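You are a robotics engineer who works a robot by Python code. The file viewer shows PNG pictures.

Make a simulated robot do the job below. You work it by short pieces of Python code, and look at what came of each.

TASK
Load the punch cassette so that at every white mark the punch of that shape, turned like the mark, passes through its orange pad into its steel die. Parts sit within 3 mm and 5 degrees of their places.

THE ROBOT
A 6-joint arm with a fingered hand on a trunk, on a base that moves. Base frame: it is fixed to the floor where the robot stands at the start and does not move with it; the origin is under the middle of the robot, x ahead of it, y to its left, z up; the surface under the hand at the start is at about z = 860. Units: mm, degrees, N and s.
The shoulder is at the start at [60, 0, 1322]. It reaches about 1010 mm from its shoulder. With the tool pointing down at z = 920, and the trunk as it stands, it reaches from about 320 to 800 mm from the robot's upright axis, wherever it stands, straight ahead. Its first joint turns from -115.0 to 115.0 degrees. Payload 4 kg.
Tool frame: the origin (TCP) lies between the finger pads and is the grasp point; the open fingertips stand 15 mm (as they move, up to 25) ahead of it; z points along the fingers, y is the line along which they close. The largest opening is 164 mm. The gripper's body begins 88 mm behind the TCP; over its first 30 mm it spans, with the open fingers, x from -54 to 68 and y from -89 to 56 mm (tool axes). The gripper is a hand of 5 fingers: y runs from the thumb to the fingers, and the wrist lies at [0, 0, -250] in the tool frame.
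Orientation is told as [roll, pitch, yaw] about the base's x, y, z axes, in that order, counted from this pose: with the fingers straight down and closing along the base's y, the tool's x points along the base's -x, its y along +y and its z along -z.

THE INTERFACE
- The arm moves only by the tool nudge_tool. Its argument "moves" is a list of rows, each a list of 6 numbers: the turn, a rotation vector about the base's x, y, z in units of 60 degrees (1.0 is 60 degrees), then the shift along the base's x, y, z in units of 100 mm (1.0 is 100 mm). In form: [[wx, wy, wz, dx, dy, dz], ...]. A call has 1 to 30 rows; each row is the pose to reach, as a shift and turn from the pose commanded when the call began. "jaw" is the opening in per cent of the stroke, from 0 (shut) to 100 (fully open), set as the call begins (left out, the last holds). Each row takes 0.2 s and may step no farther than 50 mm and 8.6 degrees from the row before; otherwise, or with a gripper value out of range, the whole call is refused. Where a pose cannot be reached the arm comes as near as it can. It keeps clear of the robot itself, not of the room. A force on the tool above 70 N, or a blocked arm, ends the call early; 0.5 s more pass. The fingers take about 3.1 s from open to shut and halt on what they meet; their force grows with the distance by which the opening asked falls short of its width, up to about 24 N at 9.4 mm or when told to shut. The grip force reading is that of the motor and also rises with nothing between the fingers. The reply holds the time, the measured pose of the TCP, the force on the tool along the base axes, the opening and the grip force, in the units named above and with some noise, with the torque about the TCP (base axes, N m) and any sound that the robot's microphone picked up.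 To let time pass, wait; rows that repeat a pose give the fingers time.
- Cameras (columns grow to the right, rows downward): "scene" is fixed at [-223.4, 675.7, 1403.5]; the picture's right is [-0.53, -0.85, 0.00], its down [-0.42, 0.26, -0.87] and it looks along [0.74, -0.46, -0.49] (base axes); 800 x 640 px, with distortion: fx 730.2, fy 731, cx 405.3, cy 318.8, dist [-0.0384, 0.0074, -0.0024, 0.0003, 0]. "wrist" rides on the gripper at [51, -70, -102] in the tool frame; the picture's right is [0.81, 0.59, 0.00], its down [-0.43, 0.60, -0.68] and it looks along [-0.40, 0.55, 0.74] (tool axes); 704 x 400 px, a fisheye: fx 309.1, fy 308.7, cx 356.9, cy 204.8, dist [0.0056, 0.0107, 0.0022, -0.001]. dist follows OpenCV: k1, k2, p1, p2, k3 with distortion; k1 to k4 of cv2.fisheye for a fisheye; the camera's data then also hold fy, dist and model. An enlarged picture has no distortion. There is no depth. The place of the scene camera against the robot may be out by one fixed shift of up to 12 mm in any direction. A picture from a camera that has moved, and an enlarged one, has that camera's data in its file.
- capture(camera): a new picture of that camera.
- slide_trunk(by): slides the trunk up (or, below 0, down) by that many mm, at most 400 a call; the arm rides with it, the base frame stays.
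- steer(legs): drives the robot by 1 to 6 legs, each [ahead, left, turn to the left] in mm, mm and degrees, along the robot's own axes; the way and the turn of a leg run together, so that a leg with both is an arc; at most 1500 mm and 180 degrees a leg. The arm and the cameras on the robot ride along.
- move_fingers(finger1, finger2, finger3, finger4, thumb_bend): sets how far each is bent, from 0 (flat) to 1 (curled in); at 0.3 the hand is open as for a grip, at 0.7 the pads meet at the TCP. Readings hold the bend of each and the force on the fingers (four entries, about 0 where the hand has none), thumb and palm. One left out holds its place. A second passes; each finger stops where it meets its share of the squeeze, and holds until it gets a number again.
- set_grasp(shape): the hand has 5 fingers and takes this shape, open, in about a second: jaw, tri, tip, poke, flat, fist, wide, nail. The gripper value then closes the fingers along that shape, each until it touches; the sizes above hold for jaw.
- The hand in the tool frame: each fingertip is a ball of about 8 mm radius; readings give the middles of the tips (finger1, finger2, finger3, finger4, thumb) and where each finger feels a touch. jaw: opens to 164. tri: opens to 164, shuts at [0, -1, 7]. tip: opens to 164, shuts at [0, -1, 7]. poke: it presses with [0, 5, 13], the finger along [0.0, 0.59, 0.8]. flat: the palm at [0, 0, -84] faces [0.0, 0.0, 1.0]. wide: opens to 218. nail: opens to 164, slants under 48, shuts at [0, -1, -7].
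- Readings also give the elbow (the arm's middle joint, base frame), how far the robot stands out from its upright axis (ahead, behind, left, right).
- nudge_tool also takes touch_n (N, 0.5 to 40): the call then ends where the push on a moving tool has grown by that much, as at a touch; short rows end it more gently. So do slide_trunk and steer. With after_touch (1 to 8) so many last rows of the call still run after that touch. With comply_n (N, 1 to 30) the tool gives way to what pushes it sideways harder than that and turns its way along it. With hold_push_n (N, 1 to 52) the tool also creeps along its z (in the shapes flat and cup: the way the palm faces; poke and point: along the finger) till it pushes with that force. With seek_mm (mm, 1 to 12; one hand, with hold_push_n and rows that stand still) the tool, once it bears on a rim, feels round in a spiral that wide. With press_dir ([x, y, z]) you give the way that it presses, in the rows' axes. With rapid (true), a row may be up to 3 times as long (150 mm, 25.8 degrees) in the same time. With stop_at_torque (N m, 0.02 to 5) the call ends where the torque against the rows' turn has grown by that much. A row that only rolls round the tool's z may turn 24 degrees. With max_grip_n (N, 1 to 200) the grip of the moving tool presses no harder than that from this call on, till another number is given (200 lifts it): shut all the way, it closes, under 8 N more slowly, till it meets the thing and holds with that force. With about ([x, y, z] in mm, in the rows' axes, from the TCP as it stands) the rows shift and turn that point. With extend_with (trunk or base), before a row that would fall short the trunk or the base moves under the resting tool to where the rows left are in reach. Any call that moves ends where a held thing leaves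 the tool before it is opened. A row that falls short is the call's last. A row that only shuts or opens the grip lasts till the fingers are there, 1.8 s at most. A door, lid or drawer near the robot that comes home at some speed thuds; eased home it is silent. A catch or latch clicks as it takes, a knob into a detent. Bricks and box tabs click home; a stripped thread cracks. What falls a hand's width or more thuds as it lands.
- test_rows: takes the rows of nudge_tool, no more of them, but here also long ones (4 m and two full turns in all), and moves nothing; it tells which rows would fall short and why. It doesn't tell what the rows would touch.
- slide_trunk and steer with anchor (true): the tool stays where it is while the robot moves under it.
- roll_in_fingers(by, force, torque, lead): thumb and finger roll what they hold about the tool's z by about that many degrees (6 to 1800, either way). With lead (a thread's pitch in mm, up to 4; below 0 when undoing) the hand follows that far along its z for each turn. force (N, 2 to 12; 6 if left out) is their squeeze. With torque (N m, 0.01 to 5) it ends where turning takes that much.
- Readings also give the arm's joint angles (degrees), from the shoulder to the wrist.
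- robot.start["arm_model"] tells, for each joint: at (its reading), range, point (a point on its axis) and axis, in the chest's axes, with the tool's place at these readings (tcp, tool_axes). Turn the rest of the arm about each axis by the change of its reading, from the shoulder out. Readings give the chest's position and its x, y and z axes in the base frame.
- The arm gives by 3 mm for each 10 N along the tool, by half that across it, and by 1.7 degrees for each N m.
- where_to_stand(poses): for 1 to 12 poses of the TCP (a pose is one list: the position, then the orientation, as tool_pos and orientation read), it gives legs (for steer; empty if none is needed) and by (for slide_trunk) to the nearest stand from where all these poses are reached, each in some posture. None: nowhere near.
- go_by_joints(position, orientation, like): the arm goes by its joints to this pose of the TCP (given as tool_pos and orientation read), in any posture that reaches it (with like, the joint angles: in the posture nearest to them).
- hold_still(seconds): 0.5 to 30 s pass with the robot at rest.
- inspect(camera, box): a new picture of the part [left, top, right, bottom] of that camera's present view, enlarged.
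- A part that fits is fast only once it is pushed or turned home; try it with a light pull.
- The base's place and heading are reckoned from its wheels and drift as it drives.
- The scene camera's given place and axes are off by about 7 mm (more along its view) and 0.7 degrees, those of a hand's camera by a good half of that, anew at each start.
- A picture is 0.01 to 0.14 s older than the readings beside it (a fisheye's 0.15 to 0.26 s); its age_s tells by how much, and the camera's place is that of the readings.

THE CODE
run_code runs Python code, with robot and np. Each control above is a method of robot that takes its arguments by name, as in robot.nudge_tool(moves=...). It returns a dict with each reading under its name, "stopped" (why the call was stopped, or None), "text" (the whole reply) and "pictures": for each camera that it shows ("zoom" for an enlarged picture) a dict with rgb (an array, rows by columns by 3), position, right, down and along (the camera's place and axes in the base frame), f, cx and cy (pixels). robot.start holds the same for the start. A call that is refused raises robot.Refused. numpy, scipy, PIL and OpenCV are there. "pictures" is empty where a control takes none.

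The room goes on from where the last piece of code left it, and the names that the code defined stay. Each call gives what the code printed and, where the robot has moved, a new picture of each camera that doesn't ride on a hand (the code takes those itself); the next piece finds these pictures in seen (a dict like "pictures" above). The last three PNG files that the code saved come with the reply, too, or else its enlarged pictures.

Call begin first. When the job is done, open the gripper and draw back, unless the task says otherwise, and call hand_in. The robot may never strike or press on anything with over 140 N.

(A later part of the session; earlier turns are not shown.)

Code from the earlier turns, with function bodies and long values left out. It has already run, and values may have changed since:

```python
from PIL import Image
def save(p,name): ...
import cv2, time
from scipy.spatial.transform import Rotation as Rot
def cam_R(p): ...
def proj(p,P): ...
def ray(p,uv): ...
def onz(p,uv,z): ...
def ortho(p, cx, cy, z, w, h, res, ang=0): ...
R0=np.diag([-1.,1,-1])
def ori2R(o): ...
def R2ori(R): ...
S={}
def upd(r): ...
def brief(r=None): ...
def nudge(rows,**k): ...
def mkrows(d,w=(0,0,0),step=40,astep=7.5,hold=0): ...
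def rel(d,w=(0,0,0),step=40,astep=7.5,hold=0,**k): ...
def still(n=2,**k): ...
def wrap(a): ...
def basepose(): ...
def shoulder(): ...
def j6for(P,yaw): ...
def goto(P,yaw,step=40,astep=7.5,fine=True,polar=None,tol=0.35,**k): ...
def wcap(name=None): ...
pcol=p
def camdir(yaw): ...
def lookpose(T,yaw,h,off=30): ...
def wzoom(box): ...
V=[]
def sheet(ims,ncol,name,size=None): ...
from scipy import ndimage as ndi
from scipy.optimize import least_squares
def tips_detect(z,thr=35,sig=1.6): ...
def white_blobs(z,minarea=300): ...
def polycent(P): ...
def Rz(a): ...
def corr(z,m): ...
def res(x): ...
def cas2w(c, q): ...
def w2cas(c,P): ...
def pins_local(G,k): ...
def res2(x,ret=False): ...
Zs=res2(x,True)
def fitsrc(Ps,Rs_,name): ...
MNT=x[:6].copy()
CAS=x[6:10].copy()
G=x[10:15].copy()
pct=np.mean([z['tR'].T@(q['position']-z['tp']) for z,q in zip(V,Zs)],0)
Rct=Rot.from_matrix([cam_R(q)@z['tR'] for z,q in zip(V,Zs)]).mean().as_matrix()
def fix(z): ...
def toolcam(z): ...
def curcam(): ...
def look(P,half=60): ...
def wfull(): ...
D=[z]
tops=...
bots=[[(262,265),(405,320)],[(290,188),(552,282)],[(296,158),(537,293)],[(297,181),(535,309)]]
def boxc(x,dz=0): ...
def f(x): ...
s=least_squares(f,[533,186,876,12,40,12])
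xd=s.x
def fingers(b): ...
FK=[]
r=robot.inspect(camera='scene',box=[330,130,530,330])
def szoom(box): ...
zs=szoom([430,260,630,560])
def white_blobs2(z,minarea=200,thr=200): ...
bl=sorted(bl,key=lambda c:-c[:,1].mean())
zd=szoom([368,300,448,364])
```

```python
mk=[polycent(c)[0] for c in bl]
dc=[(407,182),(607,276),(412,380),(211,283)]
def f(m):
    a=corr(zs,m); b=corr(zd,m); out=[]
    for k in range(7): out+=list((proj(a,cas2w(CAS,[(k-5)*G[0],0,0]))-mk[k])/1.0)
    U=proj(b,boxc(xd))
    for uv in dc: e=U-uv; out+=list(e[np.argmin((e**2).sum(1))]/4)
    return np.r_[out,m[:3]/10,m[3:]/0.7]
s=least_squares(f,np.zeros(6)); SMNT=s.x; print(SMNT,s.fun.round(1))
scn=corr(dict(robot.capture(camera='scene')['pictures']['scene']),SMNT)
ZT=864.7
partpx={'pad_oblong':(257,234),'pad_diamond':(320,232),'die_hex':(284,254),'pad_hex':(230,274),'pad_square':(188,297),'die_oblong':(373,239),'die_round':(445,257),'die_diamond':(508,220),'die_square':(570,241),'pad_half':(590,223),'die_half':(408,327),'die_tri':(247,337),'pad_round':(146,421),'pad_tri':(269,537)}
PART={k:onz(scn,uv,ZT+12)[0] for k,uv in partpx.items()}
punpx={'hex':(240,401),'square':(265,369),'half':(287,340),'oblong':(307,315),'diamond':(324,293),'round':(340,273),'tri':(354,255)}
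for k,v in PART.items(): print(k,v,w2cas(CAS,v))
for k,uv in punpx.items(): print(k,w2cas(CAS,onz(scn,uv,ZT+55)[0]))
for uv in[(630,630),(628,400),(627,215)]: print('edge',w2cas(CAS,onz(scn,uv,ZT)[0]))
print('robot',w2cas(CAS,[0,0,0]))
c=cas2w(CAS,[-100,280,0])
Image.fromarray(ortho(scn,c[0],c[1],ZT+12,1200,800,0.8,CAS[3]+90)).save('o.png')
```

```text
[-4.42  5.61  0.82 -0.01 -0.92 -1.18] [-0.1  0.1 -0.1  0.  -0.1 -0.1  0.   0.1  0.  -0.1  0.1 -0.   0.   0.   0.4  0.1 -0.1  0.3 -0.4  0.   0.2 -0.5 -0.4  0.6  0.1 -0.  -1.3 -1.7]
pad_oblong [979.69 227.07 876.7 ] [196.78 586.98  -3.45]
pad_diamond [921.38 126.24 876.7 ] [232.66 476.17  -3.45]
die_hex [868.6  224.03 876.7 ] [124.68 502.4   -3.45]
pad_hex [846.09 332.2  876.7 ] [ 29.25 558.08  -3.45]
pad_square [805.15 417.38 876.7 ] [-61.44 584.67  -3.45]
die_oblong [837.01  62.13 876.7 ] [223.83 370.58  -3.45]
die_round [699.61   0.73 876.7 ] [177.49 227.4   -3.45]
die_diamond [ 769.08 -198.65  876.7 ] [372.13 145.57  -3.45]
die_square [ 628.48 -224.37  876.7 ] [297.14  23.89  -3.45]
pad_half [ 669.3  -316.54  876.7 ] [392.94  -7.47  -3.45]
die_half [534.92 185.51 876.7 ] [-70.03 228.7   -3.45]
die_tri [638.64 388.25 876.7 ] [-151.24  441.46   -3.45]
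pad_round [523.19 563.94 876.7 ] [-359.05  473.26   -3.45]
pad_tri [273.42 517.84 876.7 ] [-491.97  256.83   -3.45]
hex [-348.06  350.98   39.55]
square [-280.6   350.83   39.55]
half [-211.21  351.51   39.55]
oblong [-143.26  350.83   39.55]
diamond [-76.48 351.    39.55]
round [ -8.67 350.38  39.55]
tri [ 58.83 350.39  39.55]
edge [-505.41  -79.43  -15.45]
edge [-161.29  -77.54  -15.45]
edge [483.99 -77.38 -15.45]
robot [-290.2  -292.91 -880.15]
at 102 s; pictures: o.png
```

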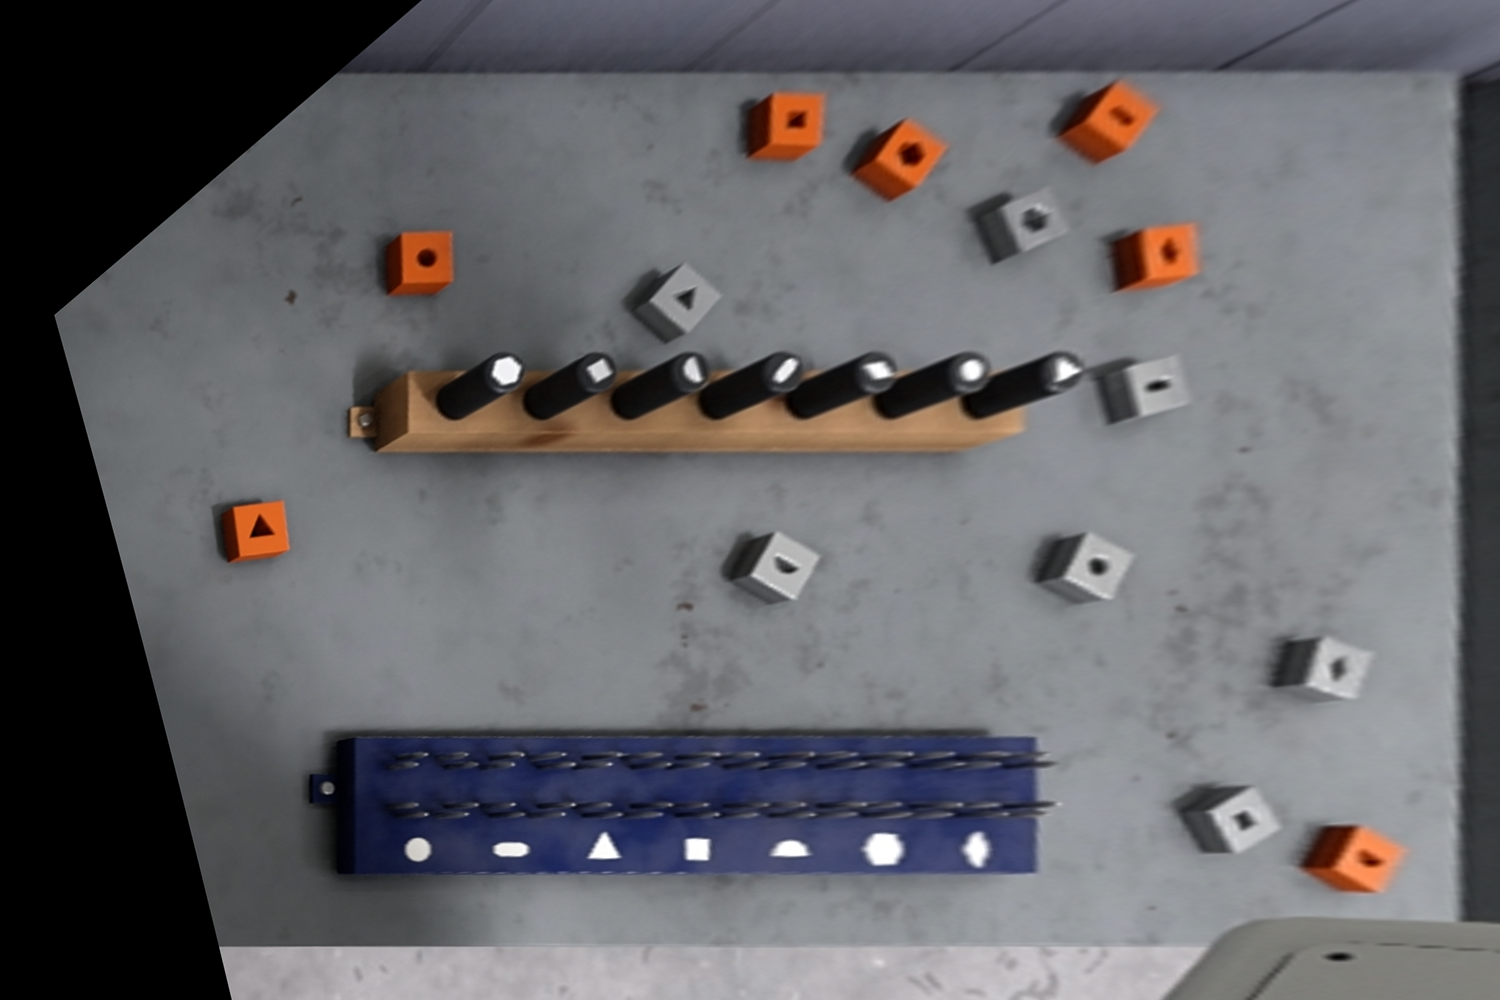

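```python
def C(a,b,z): 
    P=cas2w(CAS,[a,b,0]); P[2]=z; return P
YB=CAS[3]+90-53.9   # yaw at which the camera looks along +b
W=[]
for a,b,zz in[(-150,300,1130),(-250,400,1030),(-100,380,1030)]:
    goto(C(a,b,zz),YB,fine=False); upd(robot.hold_still(seconds=0.5)); brief()
    W.append(fix(wzoom([187,0,527,340])))
sheet([w['rgb'] for w in W],3,'s.png')
c=C(-100,600,0)
sheet([ortho(w,c[0],c[1],ZT,500,400,1,CAS[3]+90) for w in W],3,'o.png')
```

```text
t 104.3 pos [534.4, 294.4, 1130.9] ori [0.0, -0.3, -12.2] F [0.9, 0.0, -0.2] M [-0.04, 0.03, -0.01] open 125.1 gf 0.1 ff [0.0, 0.0, 0.1, 0.0, 0.1, 0.0]
t 106.2 pos [542.3, 433.2, 1028.0] ori [0.1, -0.3, -11.6] F [0.1, 0.1, -0.6] M [-0.01, -0.01, -0.02] open 125.1 gf 0.1 ff [0.0, 0.1, 0.0, 0.1, 0.0, 0.0]
t 108.0 pos [626.5, 309.5, 1030.6] ori [0.2, 0.3, -12.2] F [0.4, -0.5, 0.6] M [0.0, 0.02, 0.0] open 125.1 gf 0.0 ff [0.0, 0.0, 0.0, 0.1, 0.1, 0.0]
at 108 s; pictures: scene, o.png
```

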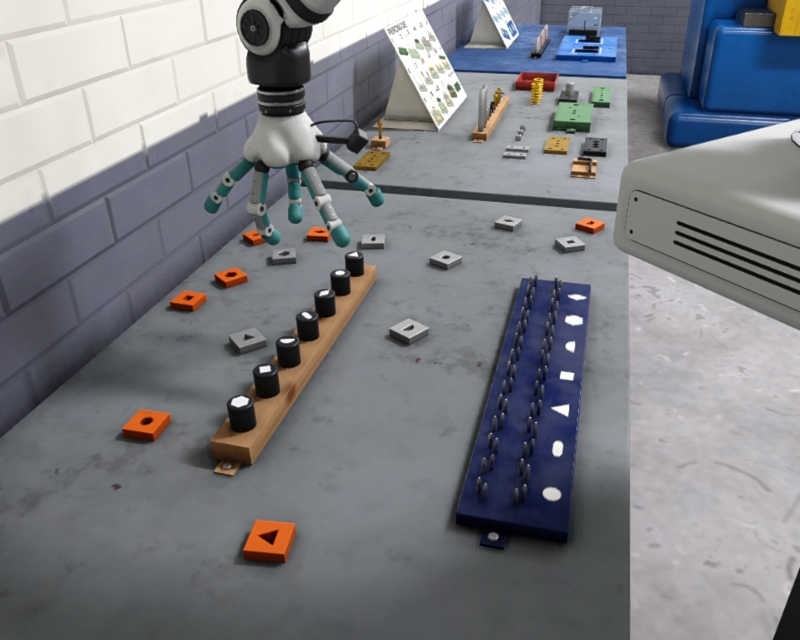

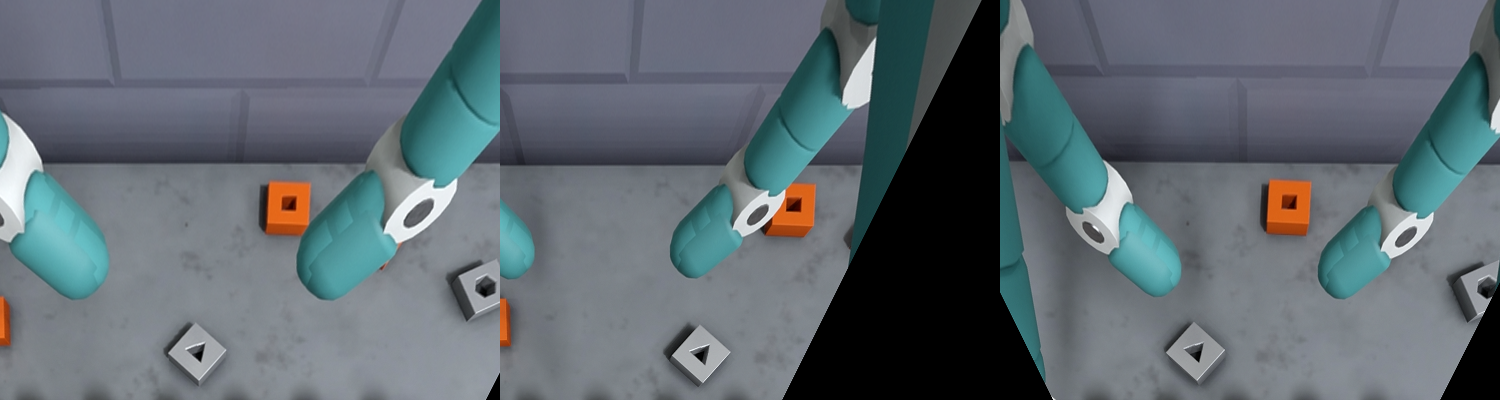

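```python
def triang(Cs,Ds):
    A=np.zeros((3,3)); b=np.zeros(3)
    for c,d in zip(Cs,Ds):
        d=d/np.linalg.norm(d); M=np.eye(3)-np.outer(d,d); A+=M; b+=M@c
    P=np.linalg.solve(A,b); return P,[np.linalg.norm(np.cross(P-c,d/np.linalg.norm(d))).round(2) for c,d in zip(Cs,Ds)]
for pts in([(242,88),(262,88),(240,80)],[(115,80),(135,78),(105,70)]):
    Ps=[C(-100+u-250,600+200-v,ZT) for u,v in pts]
    P,e=triang([w['position'] for w in W],[P-w['position'] for P,w in zip(Ps,W)]); print(w2cas(CAS,P),P[2],e)
# robot column from the earlier picture
pc_=corr(dict(pcol),MNT)
Image.fromarray(cv2.resize(np.asarray(pcol['rgb'])[:,200:500],None,fx=3,fy=3,interpolation=cv2.INTER_CUBIC)).save('a.png')
print(pc_['position'])
save(V[4],'b.png'); print(Zs[4]['position'])
```

```text
[-110.37  660.25   21.69] 901.8383443076712 [np.float64(2.51), np.float64(2.01), np.float64(1.72)]
[-221.91  656.     29.98] 910.129140951023 [np.float64(2.88), np.float64(2.12), np.float64(1.47)]
[ 600.76 -119.36 1253.92]
[ 629.77  -29.27 1157.68]
at 108 s; pictures: a.png, b.png
```

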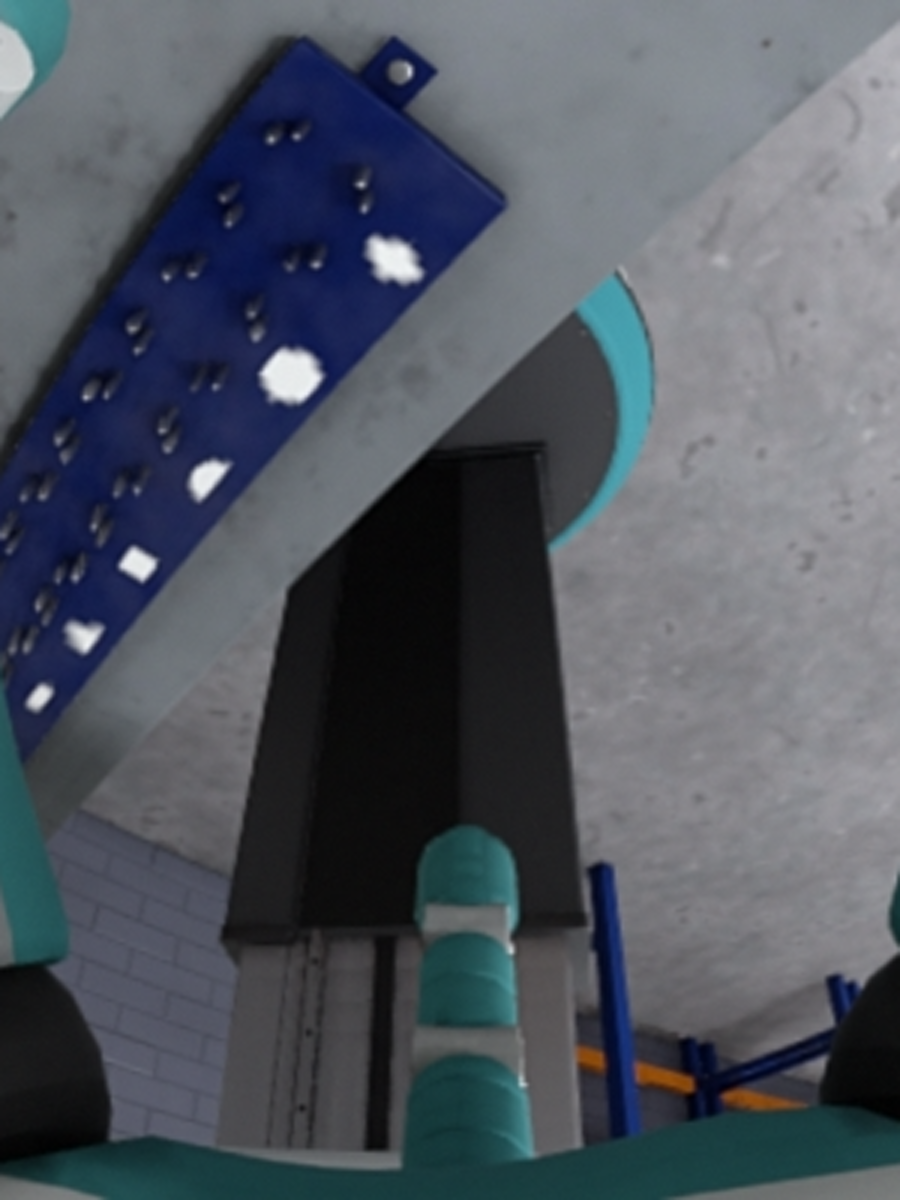

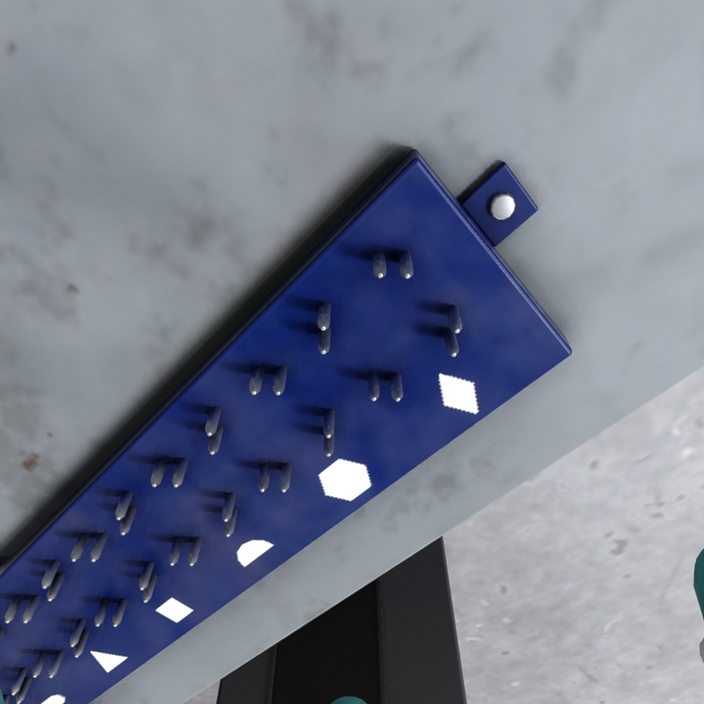

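```python
def tri2(c1,d1,c2,d2):
    t=np.linalg.solve(np.array([d1[:2],-d2[:2]]).T,c2[:2]-c1[:2]); return c1[:2]+t[0]*d1[:2]
for ua,ub in(((200+566/3,720/3),(455,630)),((200+259/3,750/3),(218,695))):
    print(tri2(pc_['position'],ray(pc_,ua)[0],Zs[4]['position'],ray(Zs[4],ub)[0]))
# touch the table at a free spot: a=-230,b=190, camera looking along +a (idle fingers at (+119,0),(-96,+-70))
YA=CAS[3]-53.9
goto(C(-230,200,1030),YA,fine=False)
goto(C(-230,200,900),YA); brief()
r=rel([0,0,-30],step=2,touch_n=1.5); brief(); print(r['fingertips'])
r=upd(robot.hold_still(seconds=0.5)); print(r['text'])
zz=look(S['p']+[0,0,-15],90); save(zz,'z1.png')
```

```text
[ -19.92 -136.67]
[-33.96 144.87]
t 113.8 pos [405.0, 285.0, 899.2] ori [-0.2, -0.1, -102.1] F [-0.4, -0.3, 0.5] M [0.03, -0.01, -0.02] open 125.1 gf 0.0 ff [0.1, 0.0, 0.0, 0.1, 0.0, 0.0]
STOPPED: stopped in row 14: the force on the tool changed by as much as was asked; the commanded pose now lies on the row's line, as far along as the tool got
t 117.0 pos [407.3, 283.8, 875.9] ori [-0.1, -0.1, -102.1] F [-0.8, 0.8, 0.5] M [0.01, -0.01, 0.03] open 125.1 gf 0.4 ff [0.0, 0.5, 0.1, 0.0, 0.0, 0.1]
[[113.1, -37.0, -10.8], [22.1, 29.8, 6.4], [-68.9, 96.0, -11.2], [-35.6, -11.5, 5.8], [0.2, -119.3, -12.5]]
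time: 117.5
tool_pos: [407.3, 283.8, 875.9]
orientation: [-0.1, -0.1, -102.1]
ft_force: [0.2, 0.7, 0.7]
mean force: [-0.15, -0.21, 0.35]
moment: [0.0, -0.01, 0.03]
opening: 125.1
grasp_force: 0.5
shape: fingers
bend: [0.0, 0.56, 0.0, 0.56, 0.0]
finger forces: [0.0, 0.1, 0.0, 0.0, 0.0, 0.1]
fingertips: [[113.1, -37.0, -10.8], [22.1, 29.8, 6.4], [-68.9, 96.0, -11.2], [-35.6, -11.5, 5.8], [0.2, -119.3, -12.5]]
joint angles: [-39.2, 52.2, 0.0, 112.5, 0.4, 15.3, 50.9]
elbow: [296.5, 192.3, 1506.3]
trunk travel left (down, up): [-850.0, 140.0]
robot x, y, heading: [-0.9, -3.4, -0.3]
stands out: [499.0, 308.0, 415.0, 308.0]
chest position: [1.8, 2.7, 1322.2]
chest axes: [[1.0, 0.0, -0.0013], [0.0, 1.0, -0.0022], [0.0013, 0.0022, 1.0]]
at 118 s; pictures: scene, z1.png
```

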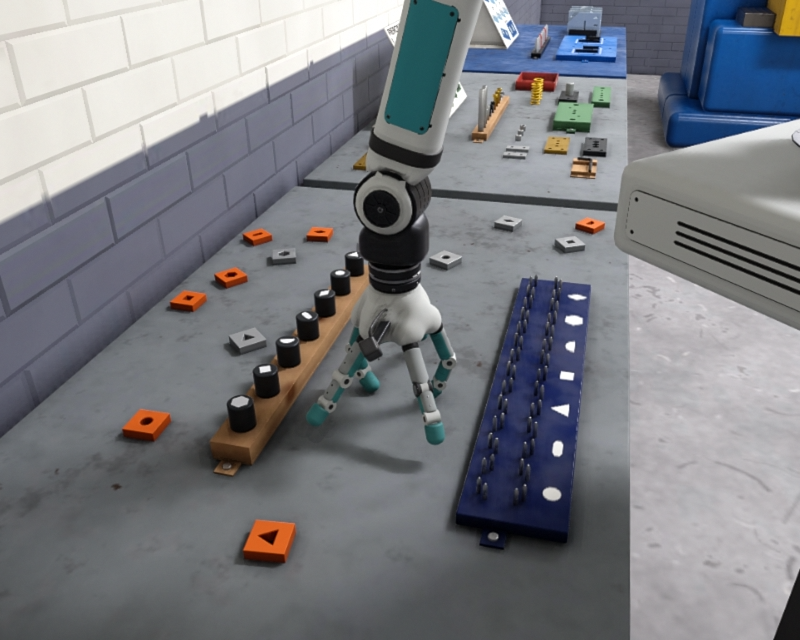

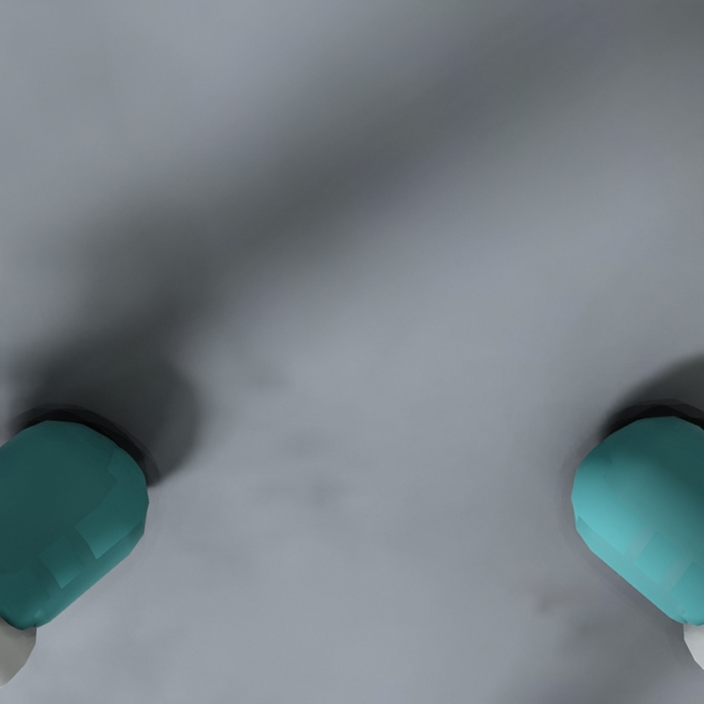

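```python
rel([0,0,110])
ZTOUCH=875.5
def sq_edges(n=16,s=40,m=2.5):
    t=np.linspace(-s/2+m,s/2-m,n); P=[];N=[]
    for k in range(4):
        R=Rz(90*k); P+= [R@np.array([s/2,u,0]) for u in t]; N+=[R@np.array([1.,0,0])]*n
    return np.array(P),np.array(N)
def coarse_sq(z,P0,zt,rng=14,res=0.25):
    w=2*(rng+32); o=ortho(z,P0[0],P0[1],zt,w,w,res).astype(np.float32)
    valid=ndi.binary_erosion(o.sum(2)>0,iterations=6)
    o=cv2.GaussianBlur(o,(0,0),1.2)
    gx=cv2.Sobel(o,cv2.CV_32F,1,0); gy=cv2.Sobel(o,cv2.CV_32F,0,1); H=o.shape[0]; best=[]
    for ang in np.arange(0,90,1.5):
        sc_=0
        for k in range(2):
            a=np.radians(ang+90*k); n=np.array([-np.sin(a),-np.cos(a)]) # image dir (u,v) of world dir a
            g=np.sqrt(np.sqrt(((gx*n[0]+gy*n[1])**2).sum(2)))-np.sqrt(np.sqrt(((gx*n[1]-gy*n[0])**2).sum(2)))
            g=np.clip(g,-5,12)*valid
            K=int(30/res); T=np.zeros((2*K+1,2*K+1),np.float32); tt=np.array([n[1],-n[0]])
            for sgn in(-1,1):
                p1=K+(sgn*19.8*n+18*tt)/res; p2=K+(sgn*19.8*n-18*tt)/res
                cv2.line(T,tuple(np.round(p1*16).astype(int)),tuple(np.round(p2*16).astype(int)),1,2,cv2.LINE_8,4)
            sc_=sc_+cv2.matchTemplate(g.astype(np.float32),T,cv2.TM_CCORR)/T.sum()
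        v,u=np.unravel_index(np.argmax(sc_),sc_.shape); c=(sc_.shape[0]-1)/2
        best.append((sc_[v,u],P0[0]-(v-c)*res,P0[1]-(u-c)*res,ang))
    b=max(best); return np.array([b[1],b[2],zt]),b[3],b[0]
def edge_pts(z,P,N,rng,img=None):
    """strongest edge along 3D normals N at 3D points P within +-rng mm; returns pixel pts, strength"""
    if img is None: img=cv2.GaussianBlur(np.asarray(z['rgb']).astype(np.float32),(0,0),1.0)
    t=np.linspace(-rng,rng,int(2*rng/0.06)+1)
    U=proj(z,P[:,None,:]+t[None,:,None]*N[:,None,:]).astype(np.float32)
    pr=cv2.remap(img,U[...,0],U[...,1],cv2.INTER_LINEAR,borderMode=cv2.BORDER_REPLICATE)
    g=np.sqrt((ndi.gaussian_filter1d(pr,2,axis=1,order=1)**2).sum(2))
    g=g*np.exp(-0.5*(t/rng)**2)[None]
    i=np.argmax(g,1); ar=np.arange(len(P)); uv=U[ar,i]
    H,W_=img.shape[:2]; ok=(i>0)&(i<len(t)-1)&(uv[:,0]>2)&(uv[:,1]>2)&(uv[:,0]<W_-3)&(uv[:,1]<H-3)
    return uv,g[ar,i]*ok
def teal_mask(z):
    im=np.asarray(z['rgb']).astype(np.float32)
    m=(im[...,1]>im[...,0]*1.45+4)&(im[...,2]>im[...,0]*1.35+4)&(im[...,1]>im[...,2]*0.8)
    return ndi.binary_dilation(ndi.binary_opening(m,iterations=2),iterations=8)
def fit_model(z,Pm,Nm,c,R,dof,rngs=(1.5,0.8,0.5),prior=None):
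    """dof: indices among (tx,ty,tz,rx,ry,rz) in the frame z's pose is given in"""
    img=cv2.GaussianBlur(np.asarray(z['rgb']).astype(np.float32),(0,0),1.0); tm=teal_mask(z)
    c=np.array(c,float); x=np.zeros(6); c0=c.copy(); R0_=R.copy()
    def pose(x): return c0+x[:3],Rot.from_rotvec(np.radians(x[3:])).as_matrix()@R0_
    for rng in rngs:
        c,R=pose(x)
        uv,st=edge_pts(z,Pm@R.T+c,Nm@R.T,rng,img)
        ii=np.clip(uv.round().astype(int),0,np.array(tm.shape[::-1])-1); ok=(st>0.25)&~tm[ii[:,1],ii[:,0]]
        Dr=ray(z,uv[ok]); C0=np.asarray(z['position'])
        def f(y):
            xx=x.copy(); xx[dof]=y; c,R=pose(xx); n=R[:,2]
            t=((Pm[ok]@R.T+c-C0)@n)/(Dr@n); Q=(C0+Dr*t[:,None]-c)@R
            e=((Q-Pm[ok])*Nm[ok]).sum(1)
            return e if prior is None else np.r_[e,(xx*prior)[dof]]
        s=least_squares(f,x[dof],loss='soft_l1',f_scale=0.12); x[dof]=s.x
    c,R=pose(x); e=s.fun[:ok.sum()]
    return c,R,(int(ok.sum()),float(np.median(np.abs(e)).round(3)))
SQ=sq_edges(s=39.7)
def angz(R): return np.degrees(np.arctan2(R[1,0],R[0,0]))
def find_part(z,P0,zt,rng=14):
    c,a,sc_=coarse_sq(z,P0,zt,rng)
    c,R,q=fit_model(z,*SQ,c,Rz(a),[0,1,5]); return c,angz(R),q
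for d in D:
    t0=time.time(); print(find_part(d,[530,190],ZT+12),time.time()-t0)
# clearance model
FANG=[108,36,-36,-108,180]
def finger_pts(i,mode):
    prof={'idle':[(42,-80),(119,-11)],'pinch':[(42,-80),(62,-36),(50,-8),(37,6)],'curl':[(42,-80),(50,-36),(15,-28),(-22,-46)]}[mode]
    a=np.radians(FANG[i]); out=[]
    for (r0,z0),(r1,z1) in zip(prof[:-1],prof[1:]):
        for t in np.linspace(0,1,10): r=r0+(r1-r0)*t; out.append([r*np.sin(a),r*np.cos(a),z0+(z1-z0)*t])
    return np.array(out)
def boxdist(Q,lo,hi): return np.linalg.norm(np.maximum(np.maximum(np.array(lo)-Q,Q-np.array(hi)),0),axis=1)
PUNA={'hex':-348,'square':-280.3,'half':-212,'oblong':-144,'diamond':-76.5,'round':-8.7,'tri':59}
INRACK=set(PUNA); LOADED={k:0 for k in range(7)}
def clearance(P,R,modes=('idle','pinch','idle','pinch','idle'),skip=None):
    out={}
    Q=np.vstack([finger_pts(i,m) for i,m in enumerate(modes)])@R.T+P
    Qi=np.vstack([finger_pts(i,m) for i,m in enumerate(modes) if m!='pinch'])@R.T+P
    def loc(Q): q=w2cas(CAS,Q); q[:,2]=Q[:,2]-(ZTOUCH-14.3); return q
    q=loc(Q); qi=loc(Qi)
    out['rack']=boxdist(q,[-390,325,0],[100,375,26]).min()-9
    out['pun']=min([99]+[np.hypot(np.maximum(np.hypot(q[:,0]-PUNA[k],q[:,1]-351)-13,0),np.maximum(q[:,2]-56,0)).min()-9 for k in INRACK if k!=skip])
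    out['wall']=655-q[:,1].max()-9
    pp=np.vstack([pins_local(G,k) for k in range(7)])
    out['pins']=np.hypot(np.maximum(np.linalg.norm(qi[:,None,:2]-pp[None,:,:2],axis=2)-2.5,0),np.maximum(qi[:,2]-35,0)[:,None]).min()-9
    out['load']=min([99]+[boxdist(qi,[(k-5)*G[0]-20,G[1]-20,0],[(k-5)*G[0]+20,G[1]+20,16+12*min(n,2)]).min()-9 for k,n in LOADED.items() if n>0]+[np.hypot(np.maximum(np.hypot(q[:,0]-(k-5)*G[0],q[:,1]-G[1])-13,0),np.maximum(q[:,2]-71,0)).min()-9 for k,n in LOADED.items() if n>2])
    return {k:round(float(v)) for k,v in out.items()}
def nestpos(k,h=0): return cas2w(CAS,[(k-5)*G[0],G[1],h])
def options(c,ang,k,hplace):
    for j in range(4):
        yaw=wrap(ang+90*j-53.9); P=np.r_[c[:2],ZTOUCH+1.5]-9.1*camdir(yaw)
        print('pick phi',round(ang+90*j,1),'j6',round(j6for(P,yaw)),clearance(P,ori2R([0,0,yaw])))
    for j in range(4):
        yaw=wrap(CAS[3]+90*j-53.9); P=np.r_[nestpos(k)[:2],ZTOUCH+1.5+hplace]-9.1*camdir(yaw)
        print('place phi',round(CAS[3]+90*j,1),'j6',round(j6for(P,yaw)),clearance(P,ori2R([0,0,yaw])))
options(xd[:3],xd[3],4,15.5)
```

```text
(array([532.04, 185.21, 876.7 ]), np.float64(12.031082352398775), (64, 0.12)) 4.209919452667236
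(array([531.15, 185.64, 876.7 ]), np.float64(12.207826889518877), (64, 0.119)) 4.250290393829346
(array([532.5 , 186.32, 876.7 ]), np.float64(12.134799798229833), (64, 0.064)) 4.209007024765015
(array([532.84, 185.47, 876.7 ]), np.float64(12.139469336311576), (64, 0.158)) 4.21113395690918
pick phi 11.8 j6 -26 {'rack': -6, 'pun': 8, 'wall': 324, 'pins': 17, 'load': 99}
pick phi 101.8 j6 -118 {'rack': 34, 'pun': 51, 'wall': 363, 'pins': 29, 'load': 99}
pick phi 191.8 j6 153 {'rack': -8, 'pun': -9, 'wall': 293, 'pins': 48, 'load': 99}
pick phi 281.8 j6 64 {'rack': -8, 'pun': -3, 'wall': 306, 'pins': 88, 'load': 99}
place phi -48.0 j6 24 {'rack': 197, 'pun': 99, 'wall': 526, 'pins': 10, 'load': 99}
place phi 42.0 j6 -68 {'rack': 157, 'pun': 99, 'wall': 486, 'pins': 55, 'load': 99}
place phi 132.0 j6 -158 {'rack': 197, 'pun': 99, 'wall': 526, 'pins': 10, 'load': 99}
place phi 222.0 j6 114 {'rack': 161, 'pun': 99, 'wall': 491, 'pins': 55, 'load': 99}
at 119 s; pictures: scene
```

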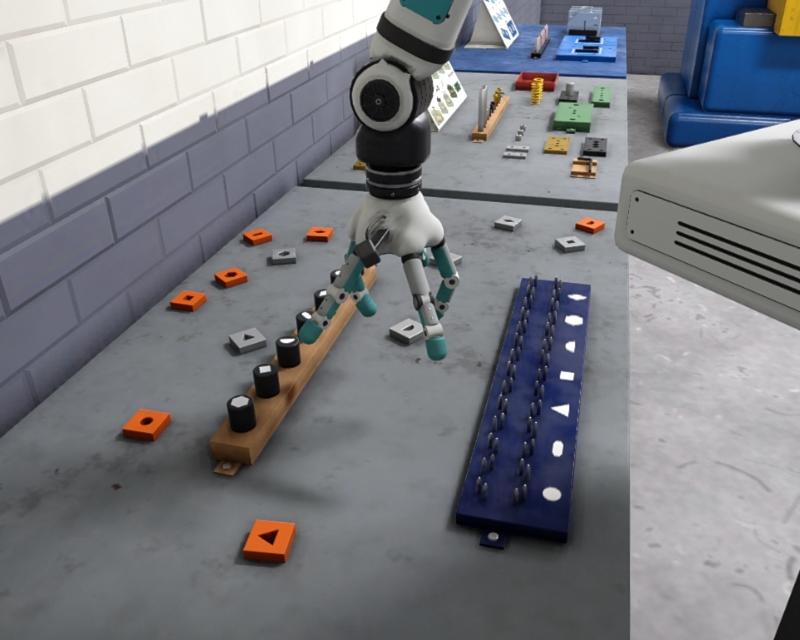

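```python
PINCH=np.array([-5.35,7.35,0.])
def remeasure(c,ang,zt,half=75):
    z=look(c,half)
    c,R,q=fit_model(z,*SQ,np.r_[c[:2],zt],Rz(ang),[0,1,5],rngs=(3,1.5,0.8,0.5))
    return z,c,angz(R),q
def overlay(z,c,R,name=None,s=40):
    im=np.asarray(z['rgb']).astype(np.uint8).copy()
    U=proj(z,np.array([[sx*s/2,sy*s/2,0] for sx,sy in((1,1),(-1,1),(-1,-1),(1,-1))])@R.T+c)
    cv2.polylines(im,[np.round(U*16).astype(np.int32)],True,(255,0,0),1,cv2.LINE_AA,4)
    if name: Image.fromarray(im).save(name)
    return im
c=xd[:3].copy(); ang=12.1; phi=ang+90; yaw=phi-53.9
P=np.r_[c[:2],985]-9.1*camdir(yaw)
goto(P,yaw,fine=False)
P[2]=905; goto(P,yaw)
z,c,ang,q=remeasure(c,ang,ZT+12); print(c,ang,q); brief()
overlay(z,c,Rz(ang),'a.png')
tc=toolcam(z); print('in tool', Rct.T@(cam_R(z)@(c-z['position']))+pct)
```

```text
[532.37 184.13 876.7 ] 12.028559696563455 (64, 0.062)
t 127.3 pos [535.3, 176.0, 905.5] ori [0.0, -0.2, 48.2] F [0.4, -0.3, 0.0] M [-0.05, 0.02, -0.01] open 125.1 gf 0.1 ff [0.0, 0.0, 0.1, 0.1, 0.0, 0.0]
in tool [-3.44  7.42 28.47]
at 127 s; pictures: scene, a.png
```

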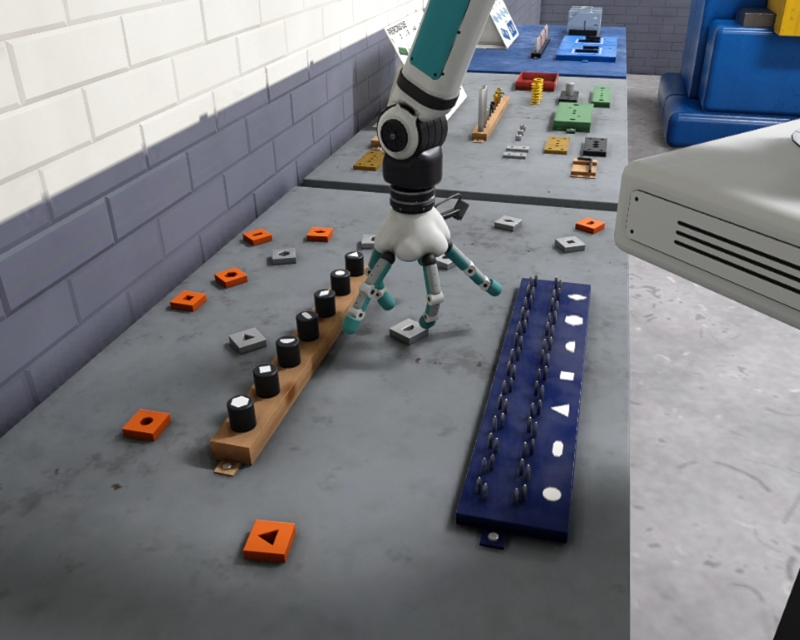

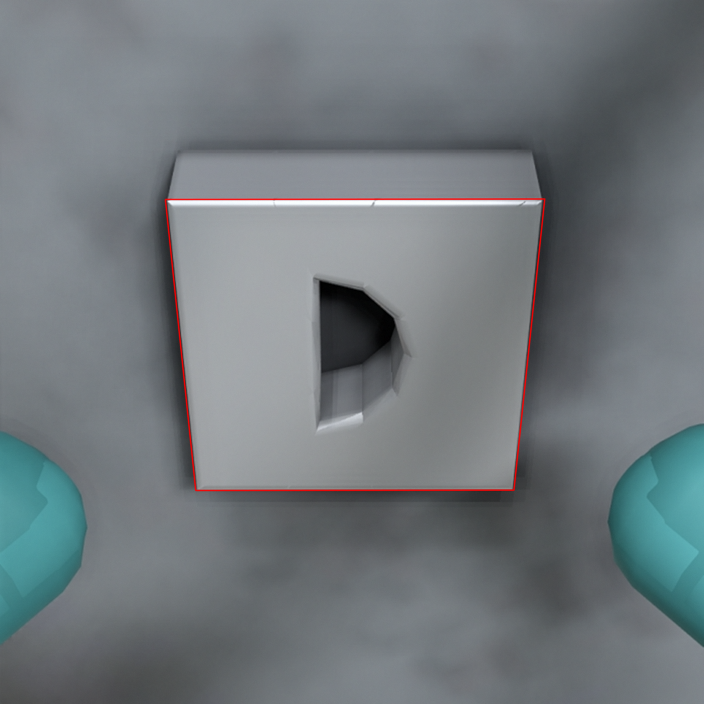

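```python
ft=np.array(S['r']['fingertips']); mid=(ft[1]+ft[3])/2; print(mid)
for dz in(0,-2,-4,-6): print(dz,proj(tc,mid+[0,0,dz]),proj(tc,ft[1]+[0,0,dz]),proj(tc,ft[3]+[0,0,dz]))
def intool(z,c,R=None):
    T=Rct.T@cam_R(z); ct=T@(c-z['position'])+pct
    return ct if R is None else (ct,T@R)
ct=intool(z,c); e=S['R']@np.r_[(ct-PINCH)[:2],0]
rel([e[0],e[1],ZTOUCH+2-S['p'][2]],step=5,touch_n=3); brief()
z,c,ang,q=remeasure(c,ang,ZT+12,100); print(c,ang,q,intool(z,c))
overlay(z,c,Rz(ang),'a.png')
zz=szoom([368,295,448,359]); save(zz,'z1.png')
```

```text
[-7.1  8.9  6.4]
0 [335.69 503.32] [667.82 495.96] [  2.45 510.7 ]
-2 [335.59 515.78] [671.15 508.33] [ -1.11 523.26]
-4 [335.49 528.51] [674.56 520.96] [ -4.74 536.09]
-6 [335.38 541.51] [678.03 533.85] [ -8.45 549.19]
t 129.0 pos [533.9, 175.0, 876.2] ori [0.0, -0.1, 48.3] F [0.8, 0.2, 0.4] M [-0.01, -0.03, 0.02] open 125.1 gf 0.0 ff [0.0, 0.0, 0.0, 0.0, 0.0, 0.0]
[532.75 182.94 876.7 ] 11.976124353152155 (64, 0.131) [-4.83  6.29  0.1 ]
at 129 s; pictures: scene, a.png, z1.png
```

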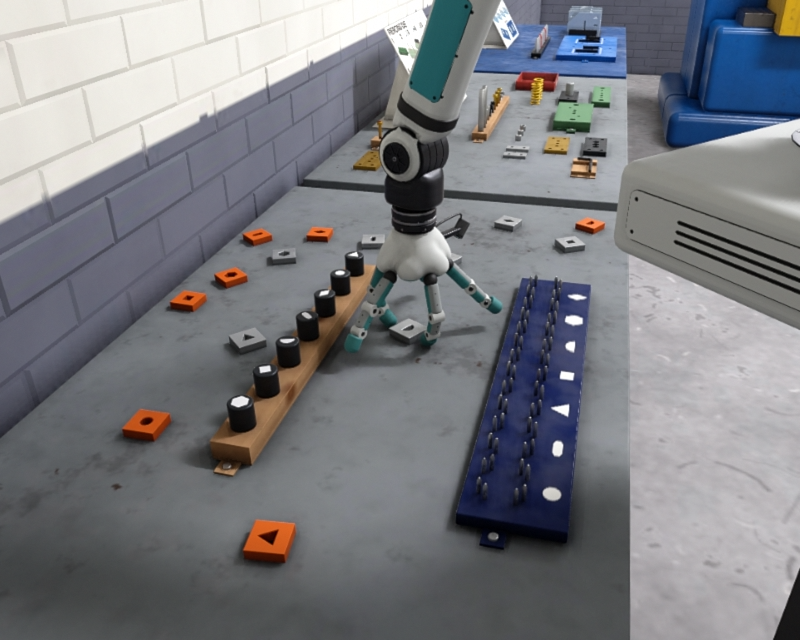

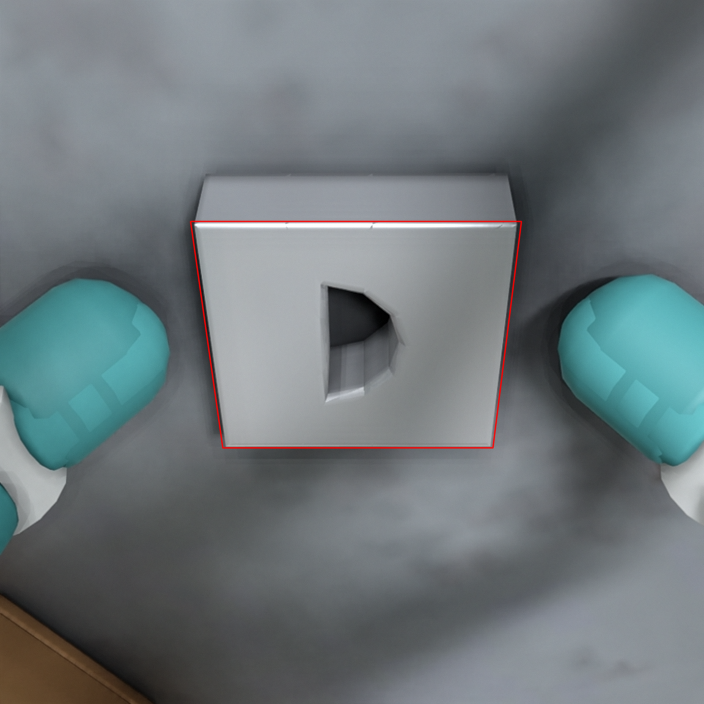

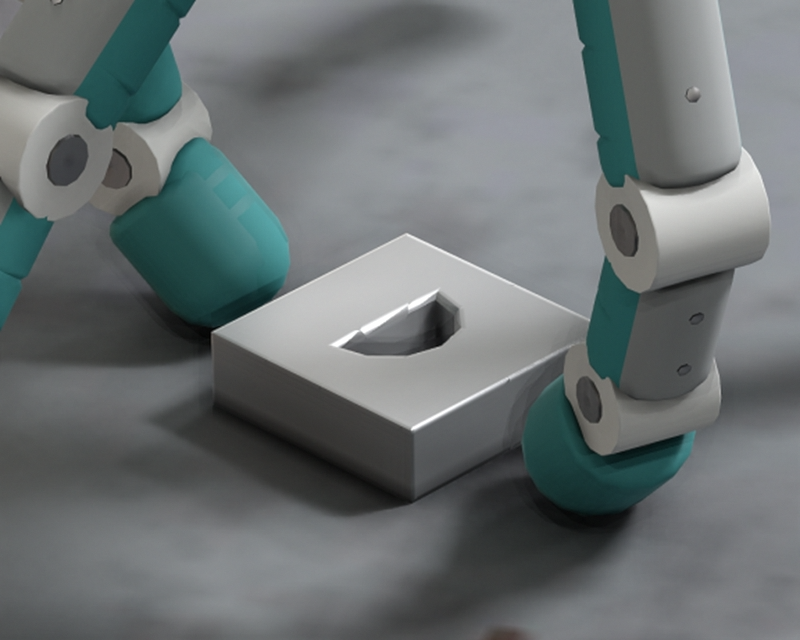

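```python
for b in(0.59,0.61,0.64,0.68):
    r=fingers([None,b,None,b,None]); print(b,r['bend'],r['finger forces'],r['fingertips'][1],r['fingertips'][3],r['ft_force'],r['grasp_force'],r['opening'])
print(r['text'])
z,c,ang,q=remeasure(c,ang,ZT+12,100); print(c,ang,q,intool(z,c))
overlay(z,c,Rz(ang),'a.png')
zz=szoom([368,295,448,359]); save(zz,'z1.png')
```

```text
0.59 [0.0, 0.59, 0.0, 0.59, 0.0] [0.0, 0.1, 0.0, 0.0, 0.1, 0.0] [17.7, 25.1, 6.4] [-29.0, -9.4, 5.7] [0.0, -0.2, 0.5] 0.2 125.1
0.61 [0.0, 0.61, 0.0, 0.61, 0.0] [0.0, 4.6, 0.0, 4.6, 0.0, 0.1] [16.2, 21.2, 7.0] [-25.0, -9.1, 6.6] [-0.1, 0.1, 0.1] 4.7 125.1
0.64 [0.0, 0.59, 0.0, 0.6, 0.0] [0.1, 10.3, 0.0, 6.5, 0.1, 0.1] [17.0, 21.3, 9.8] [-25.7, -7.2, 10.2] [-1.3, -0.8, 6.6] 8.3 125.1
0.68 [0.0, 0.59, 0.0, 0.59, 0.0] [0.0, 8.7, 0.1, 8.1, 0.0, 0.1] [16.7, 20.0, 10.6] [-24.6, -9.3, 10.9] [-0.3, 0.8, 8.7] 8.3 125.1
time: 133.2
tool_pos: [533.7, 176.4, 880.4]
orientation: [0.0, -0.1, 47.9]
ft_force: [-0.3, 0.8, 8.7]
mean force: [-0.62, 0.12, 7.56]
moment: [0.09, 0.02, -0.01]
opening: 125.1
grasp_force: 8.3
shape: fingers
bend: [0.0, 0.59, 0.0, 0.59, 0.0]
finger forces: [0.0, 8.7, 0.1, 8.1, 0.0, 0.1]
fingertips: [[113.1, -37.0, -10.8], [16.7, 20.0, 10.6], [-68.9, 96.0, -11.2], [-24.6, -9.3, 10.9], [0.2, -119.3, -12.5]]
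touch: [-, [13.1, 18.9, 14.0], -, [-21.2, -6.4, 13.1], -]
joint angles: [-20.1, 55.4, 0.0, 102.1, 0.7, 22.3, -118.4]
elbow: [351.9, 107.6, 1492.2]
trunk travel left (down, up): [-850.0, 140.0]
robot x, y, heading: [-0.9, -3.4, -0.3]
stands out: [635.0, 308.0, 308.0, 308.0]
chest position: [2.1, 2.1, 1321.8]
chest axes: [[1.0, 0.0, -0.0012], [0.0, 1.0, -0.0015], [0.0012, 0.0015, 1.0]]
[531.66 183.72 876.7 ] 12.18357233767156 (46, 0.062) [-3.52  6.63  3.9 ]
at 133 s; pictures: scene, a.png, z1.png
```

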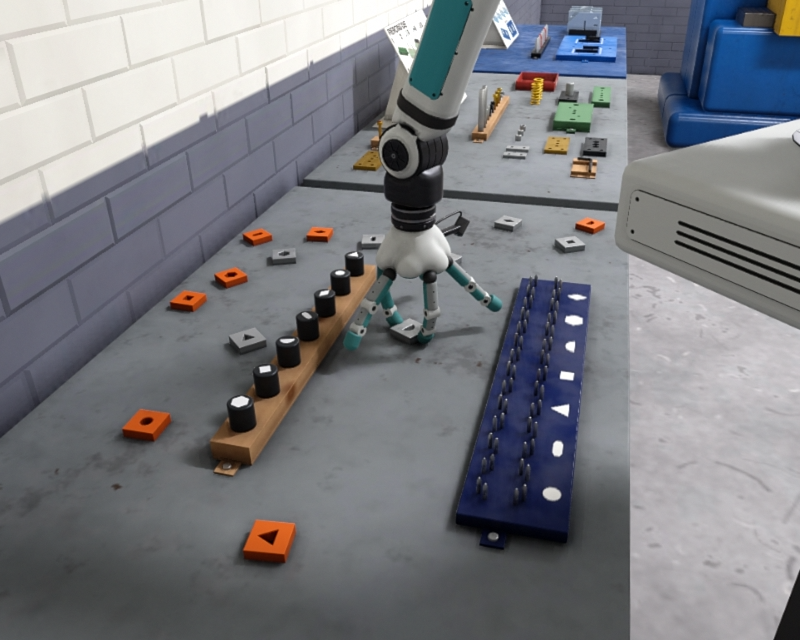

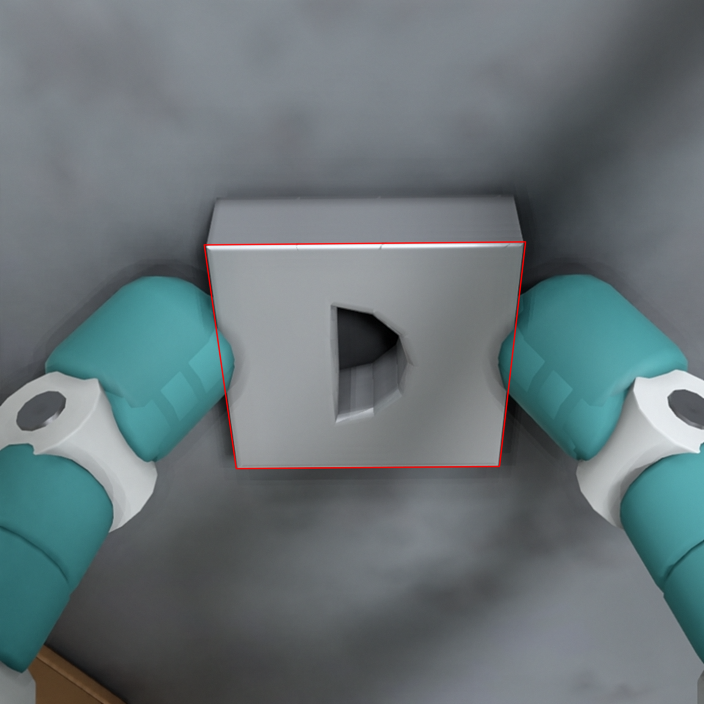

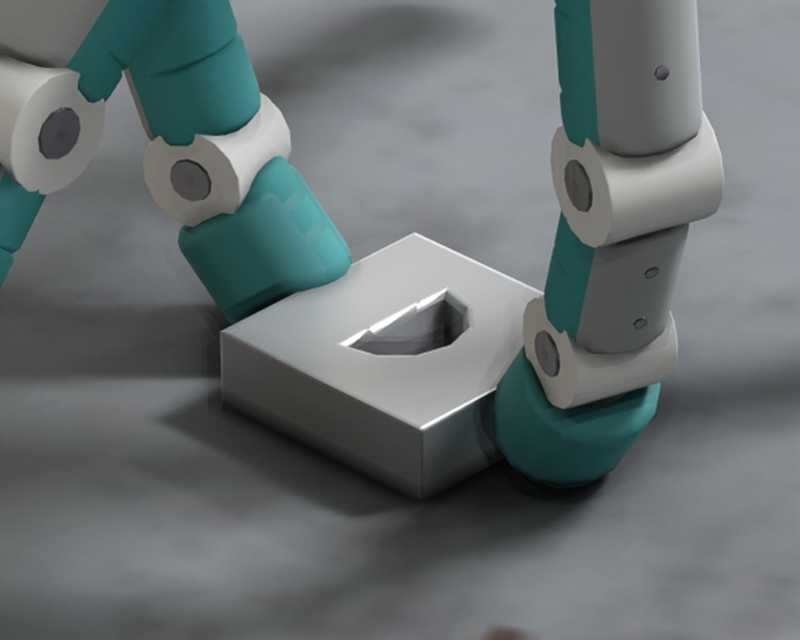

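```python
r=rel([0,0,20],step=2,hold=3); print(r['text'])
def held(c0=None,R0_=None,half=100,rngs=(3,1.5,0.8,0.5)):
    z=look(S['p']+S['R']@np.array([-4,7,4.]),half); tc=toolcam(z)
    c0=np.array([-3.5,6.6,4.]) if c0 is None else c0
    if R0_ is None: R0_=RHELD
    c,R,q=fit_model(tc,*SQ,c0,R0_,[0,1,2,3,4,5],rngs=rngs)
    return z,tc,c,R,q
RHELD=R0.T@Rz(53.9)   # part axes in the tool frame: x along the camera's view, z up
def tilt(R): return Rot.from_matrix(RHELD.T@R).as_rotvec(degrees=True)
z,tc,ch,Rh,q=held(); print(ch,tilt(Rh),q); overlay(tc,ch,Rh,'a.png')
zz=szoom([368,280,448,344]); save(zz,'z1.png')
```

```text
time: 135.9
tool_pos: [533.5, 174.9, 897.4]
orientation: [-0.1, 0.0, 47.9]
ft_force: [-0.4, -0.2, -0.9]
mean force: [0.07, 0.07, -1.11]
moment: [0.01, 0.0, 0.01]
opening: 125.1
grasp_force: 3.4
shape: fingers
bend: [0.0, 0.59, 0.0, 0.59, 0.0]
finger forces: [0.0, 4.4, 0.0, 4.3, 0.0, 0.0]
fingertips: [[113.1, -37.0, -10.8], [16.7, 20.1, 12.9], [-68.9, 96.0, -11.2], [-23.6, -10.1, 11.6], [0.2, -119.3, -12.5]]
touch: [-, [11.6, 17.6, 13.3], -, [-19.1, -7.5, 12.6], -]
joint angles: [-20.2, 53.0, 0.0, 103.4, 0.2, 23.5, -118.0]
elbow: [350.1, 106.4, 1505.6]
joints allow a turn about the tool's z of: [290.0, -50.0]
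trunk travel left (down, up): [-850.0, 140.0]
robot x, y, heading: [-0.9, -3.4, -0.3]
stands out: [636.0, 308.0, 308.0, 308.0]
chest position: [2.8, 2.1, 1321.6]
chest axes: [[1.0, 0.0, -0.0018], [0.0, 1.0, -0.0016], [0.0018, 0.0016, 1.0]]
[-3.62  5.99  6.62] [-0.46 -0.76 -1.19] (48, 0.001)
at 136 s; pictures: scene, a.png, z1.png
```

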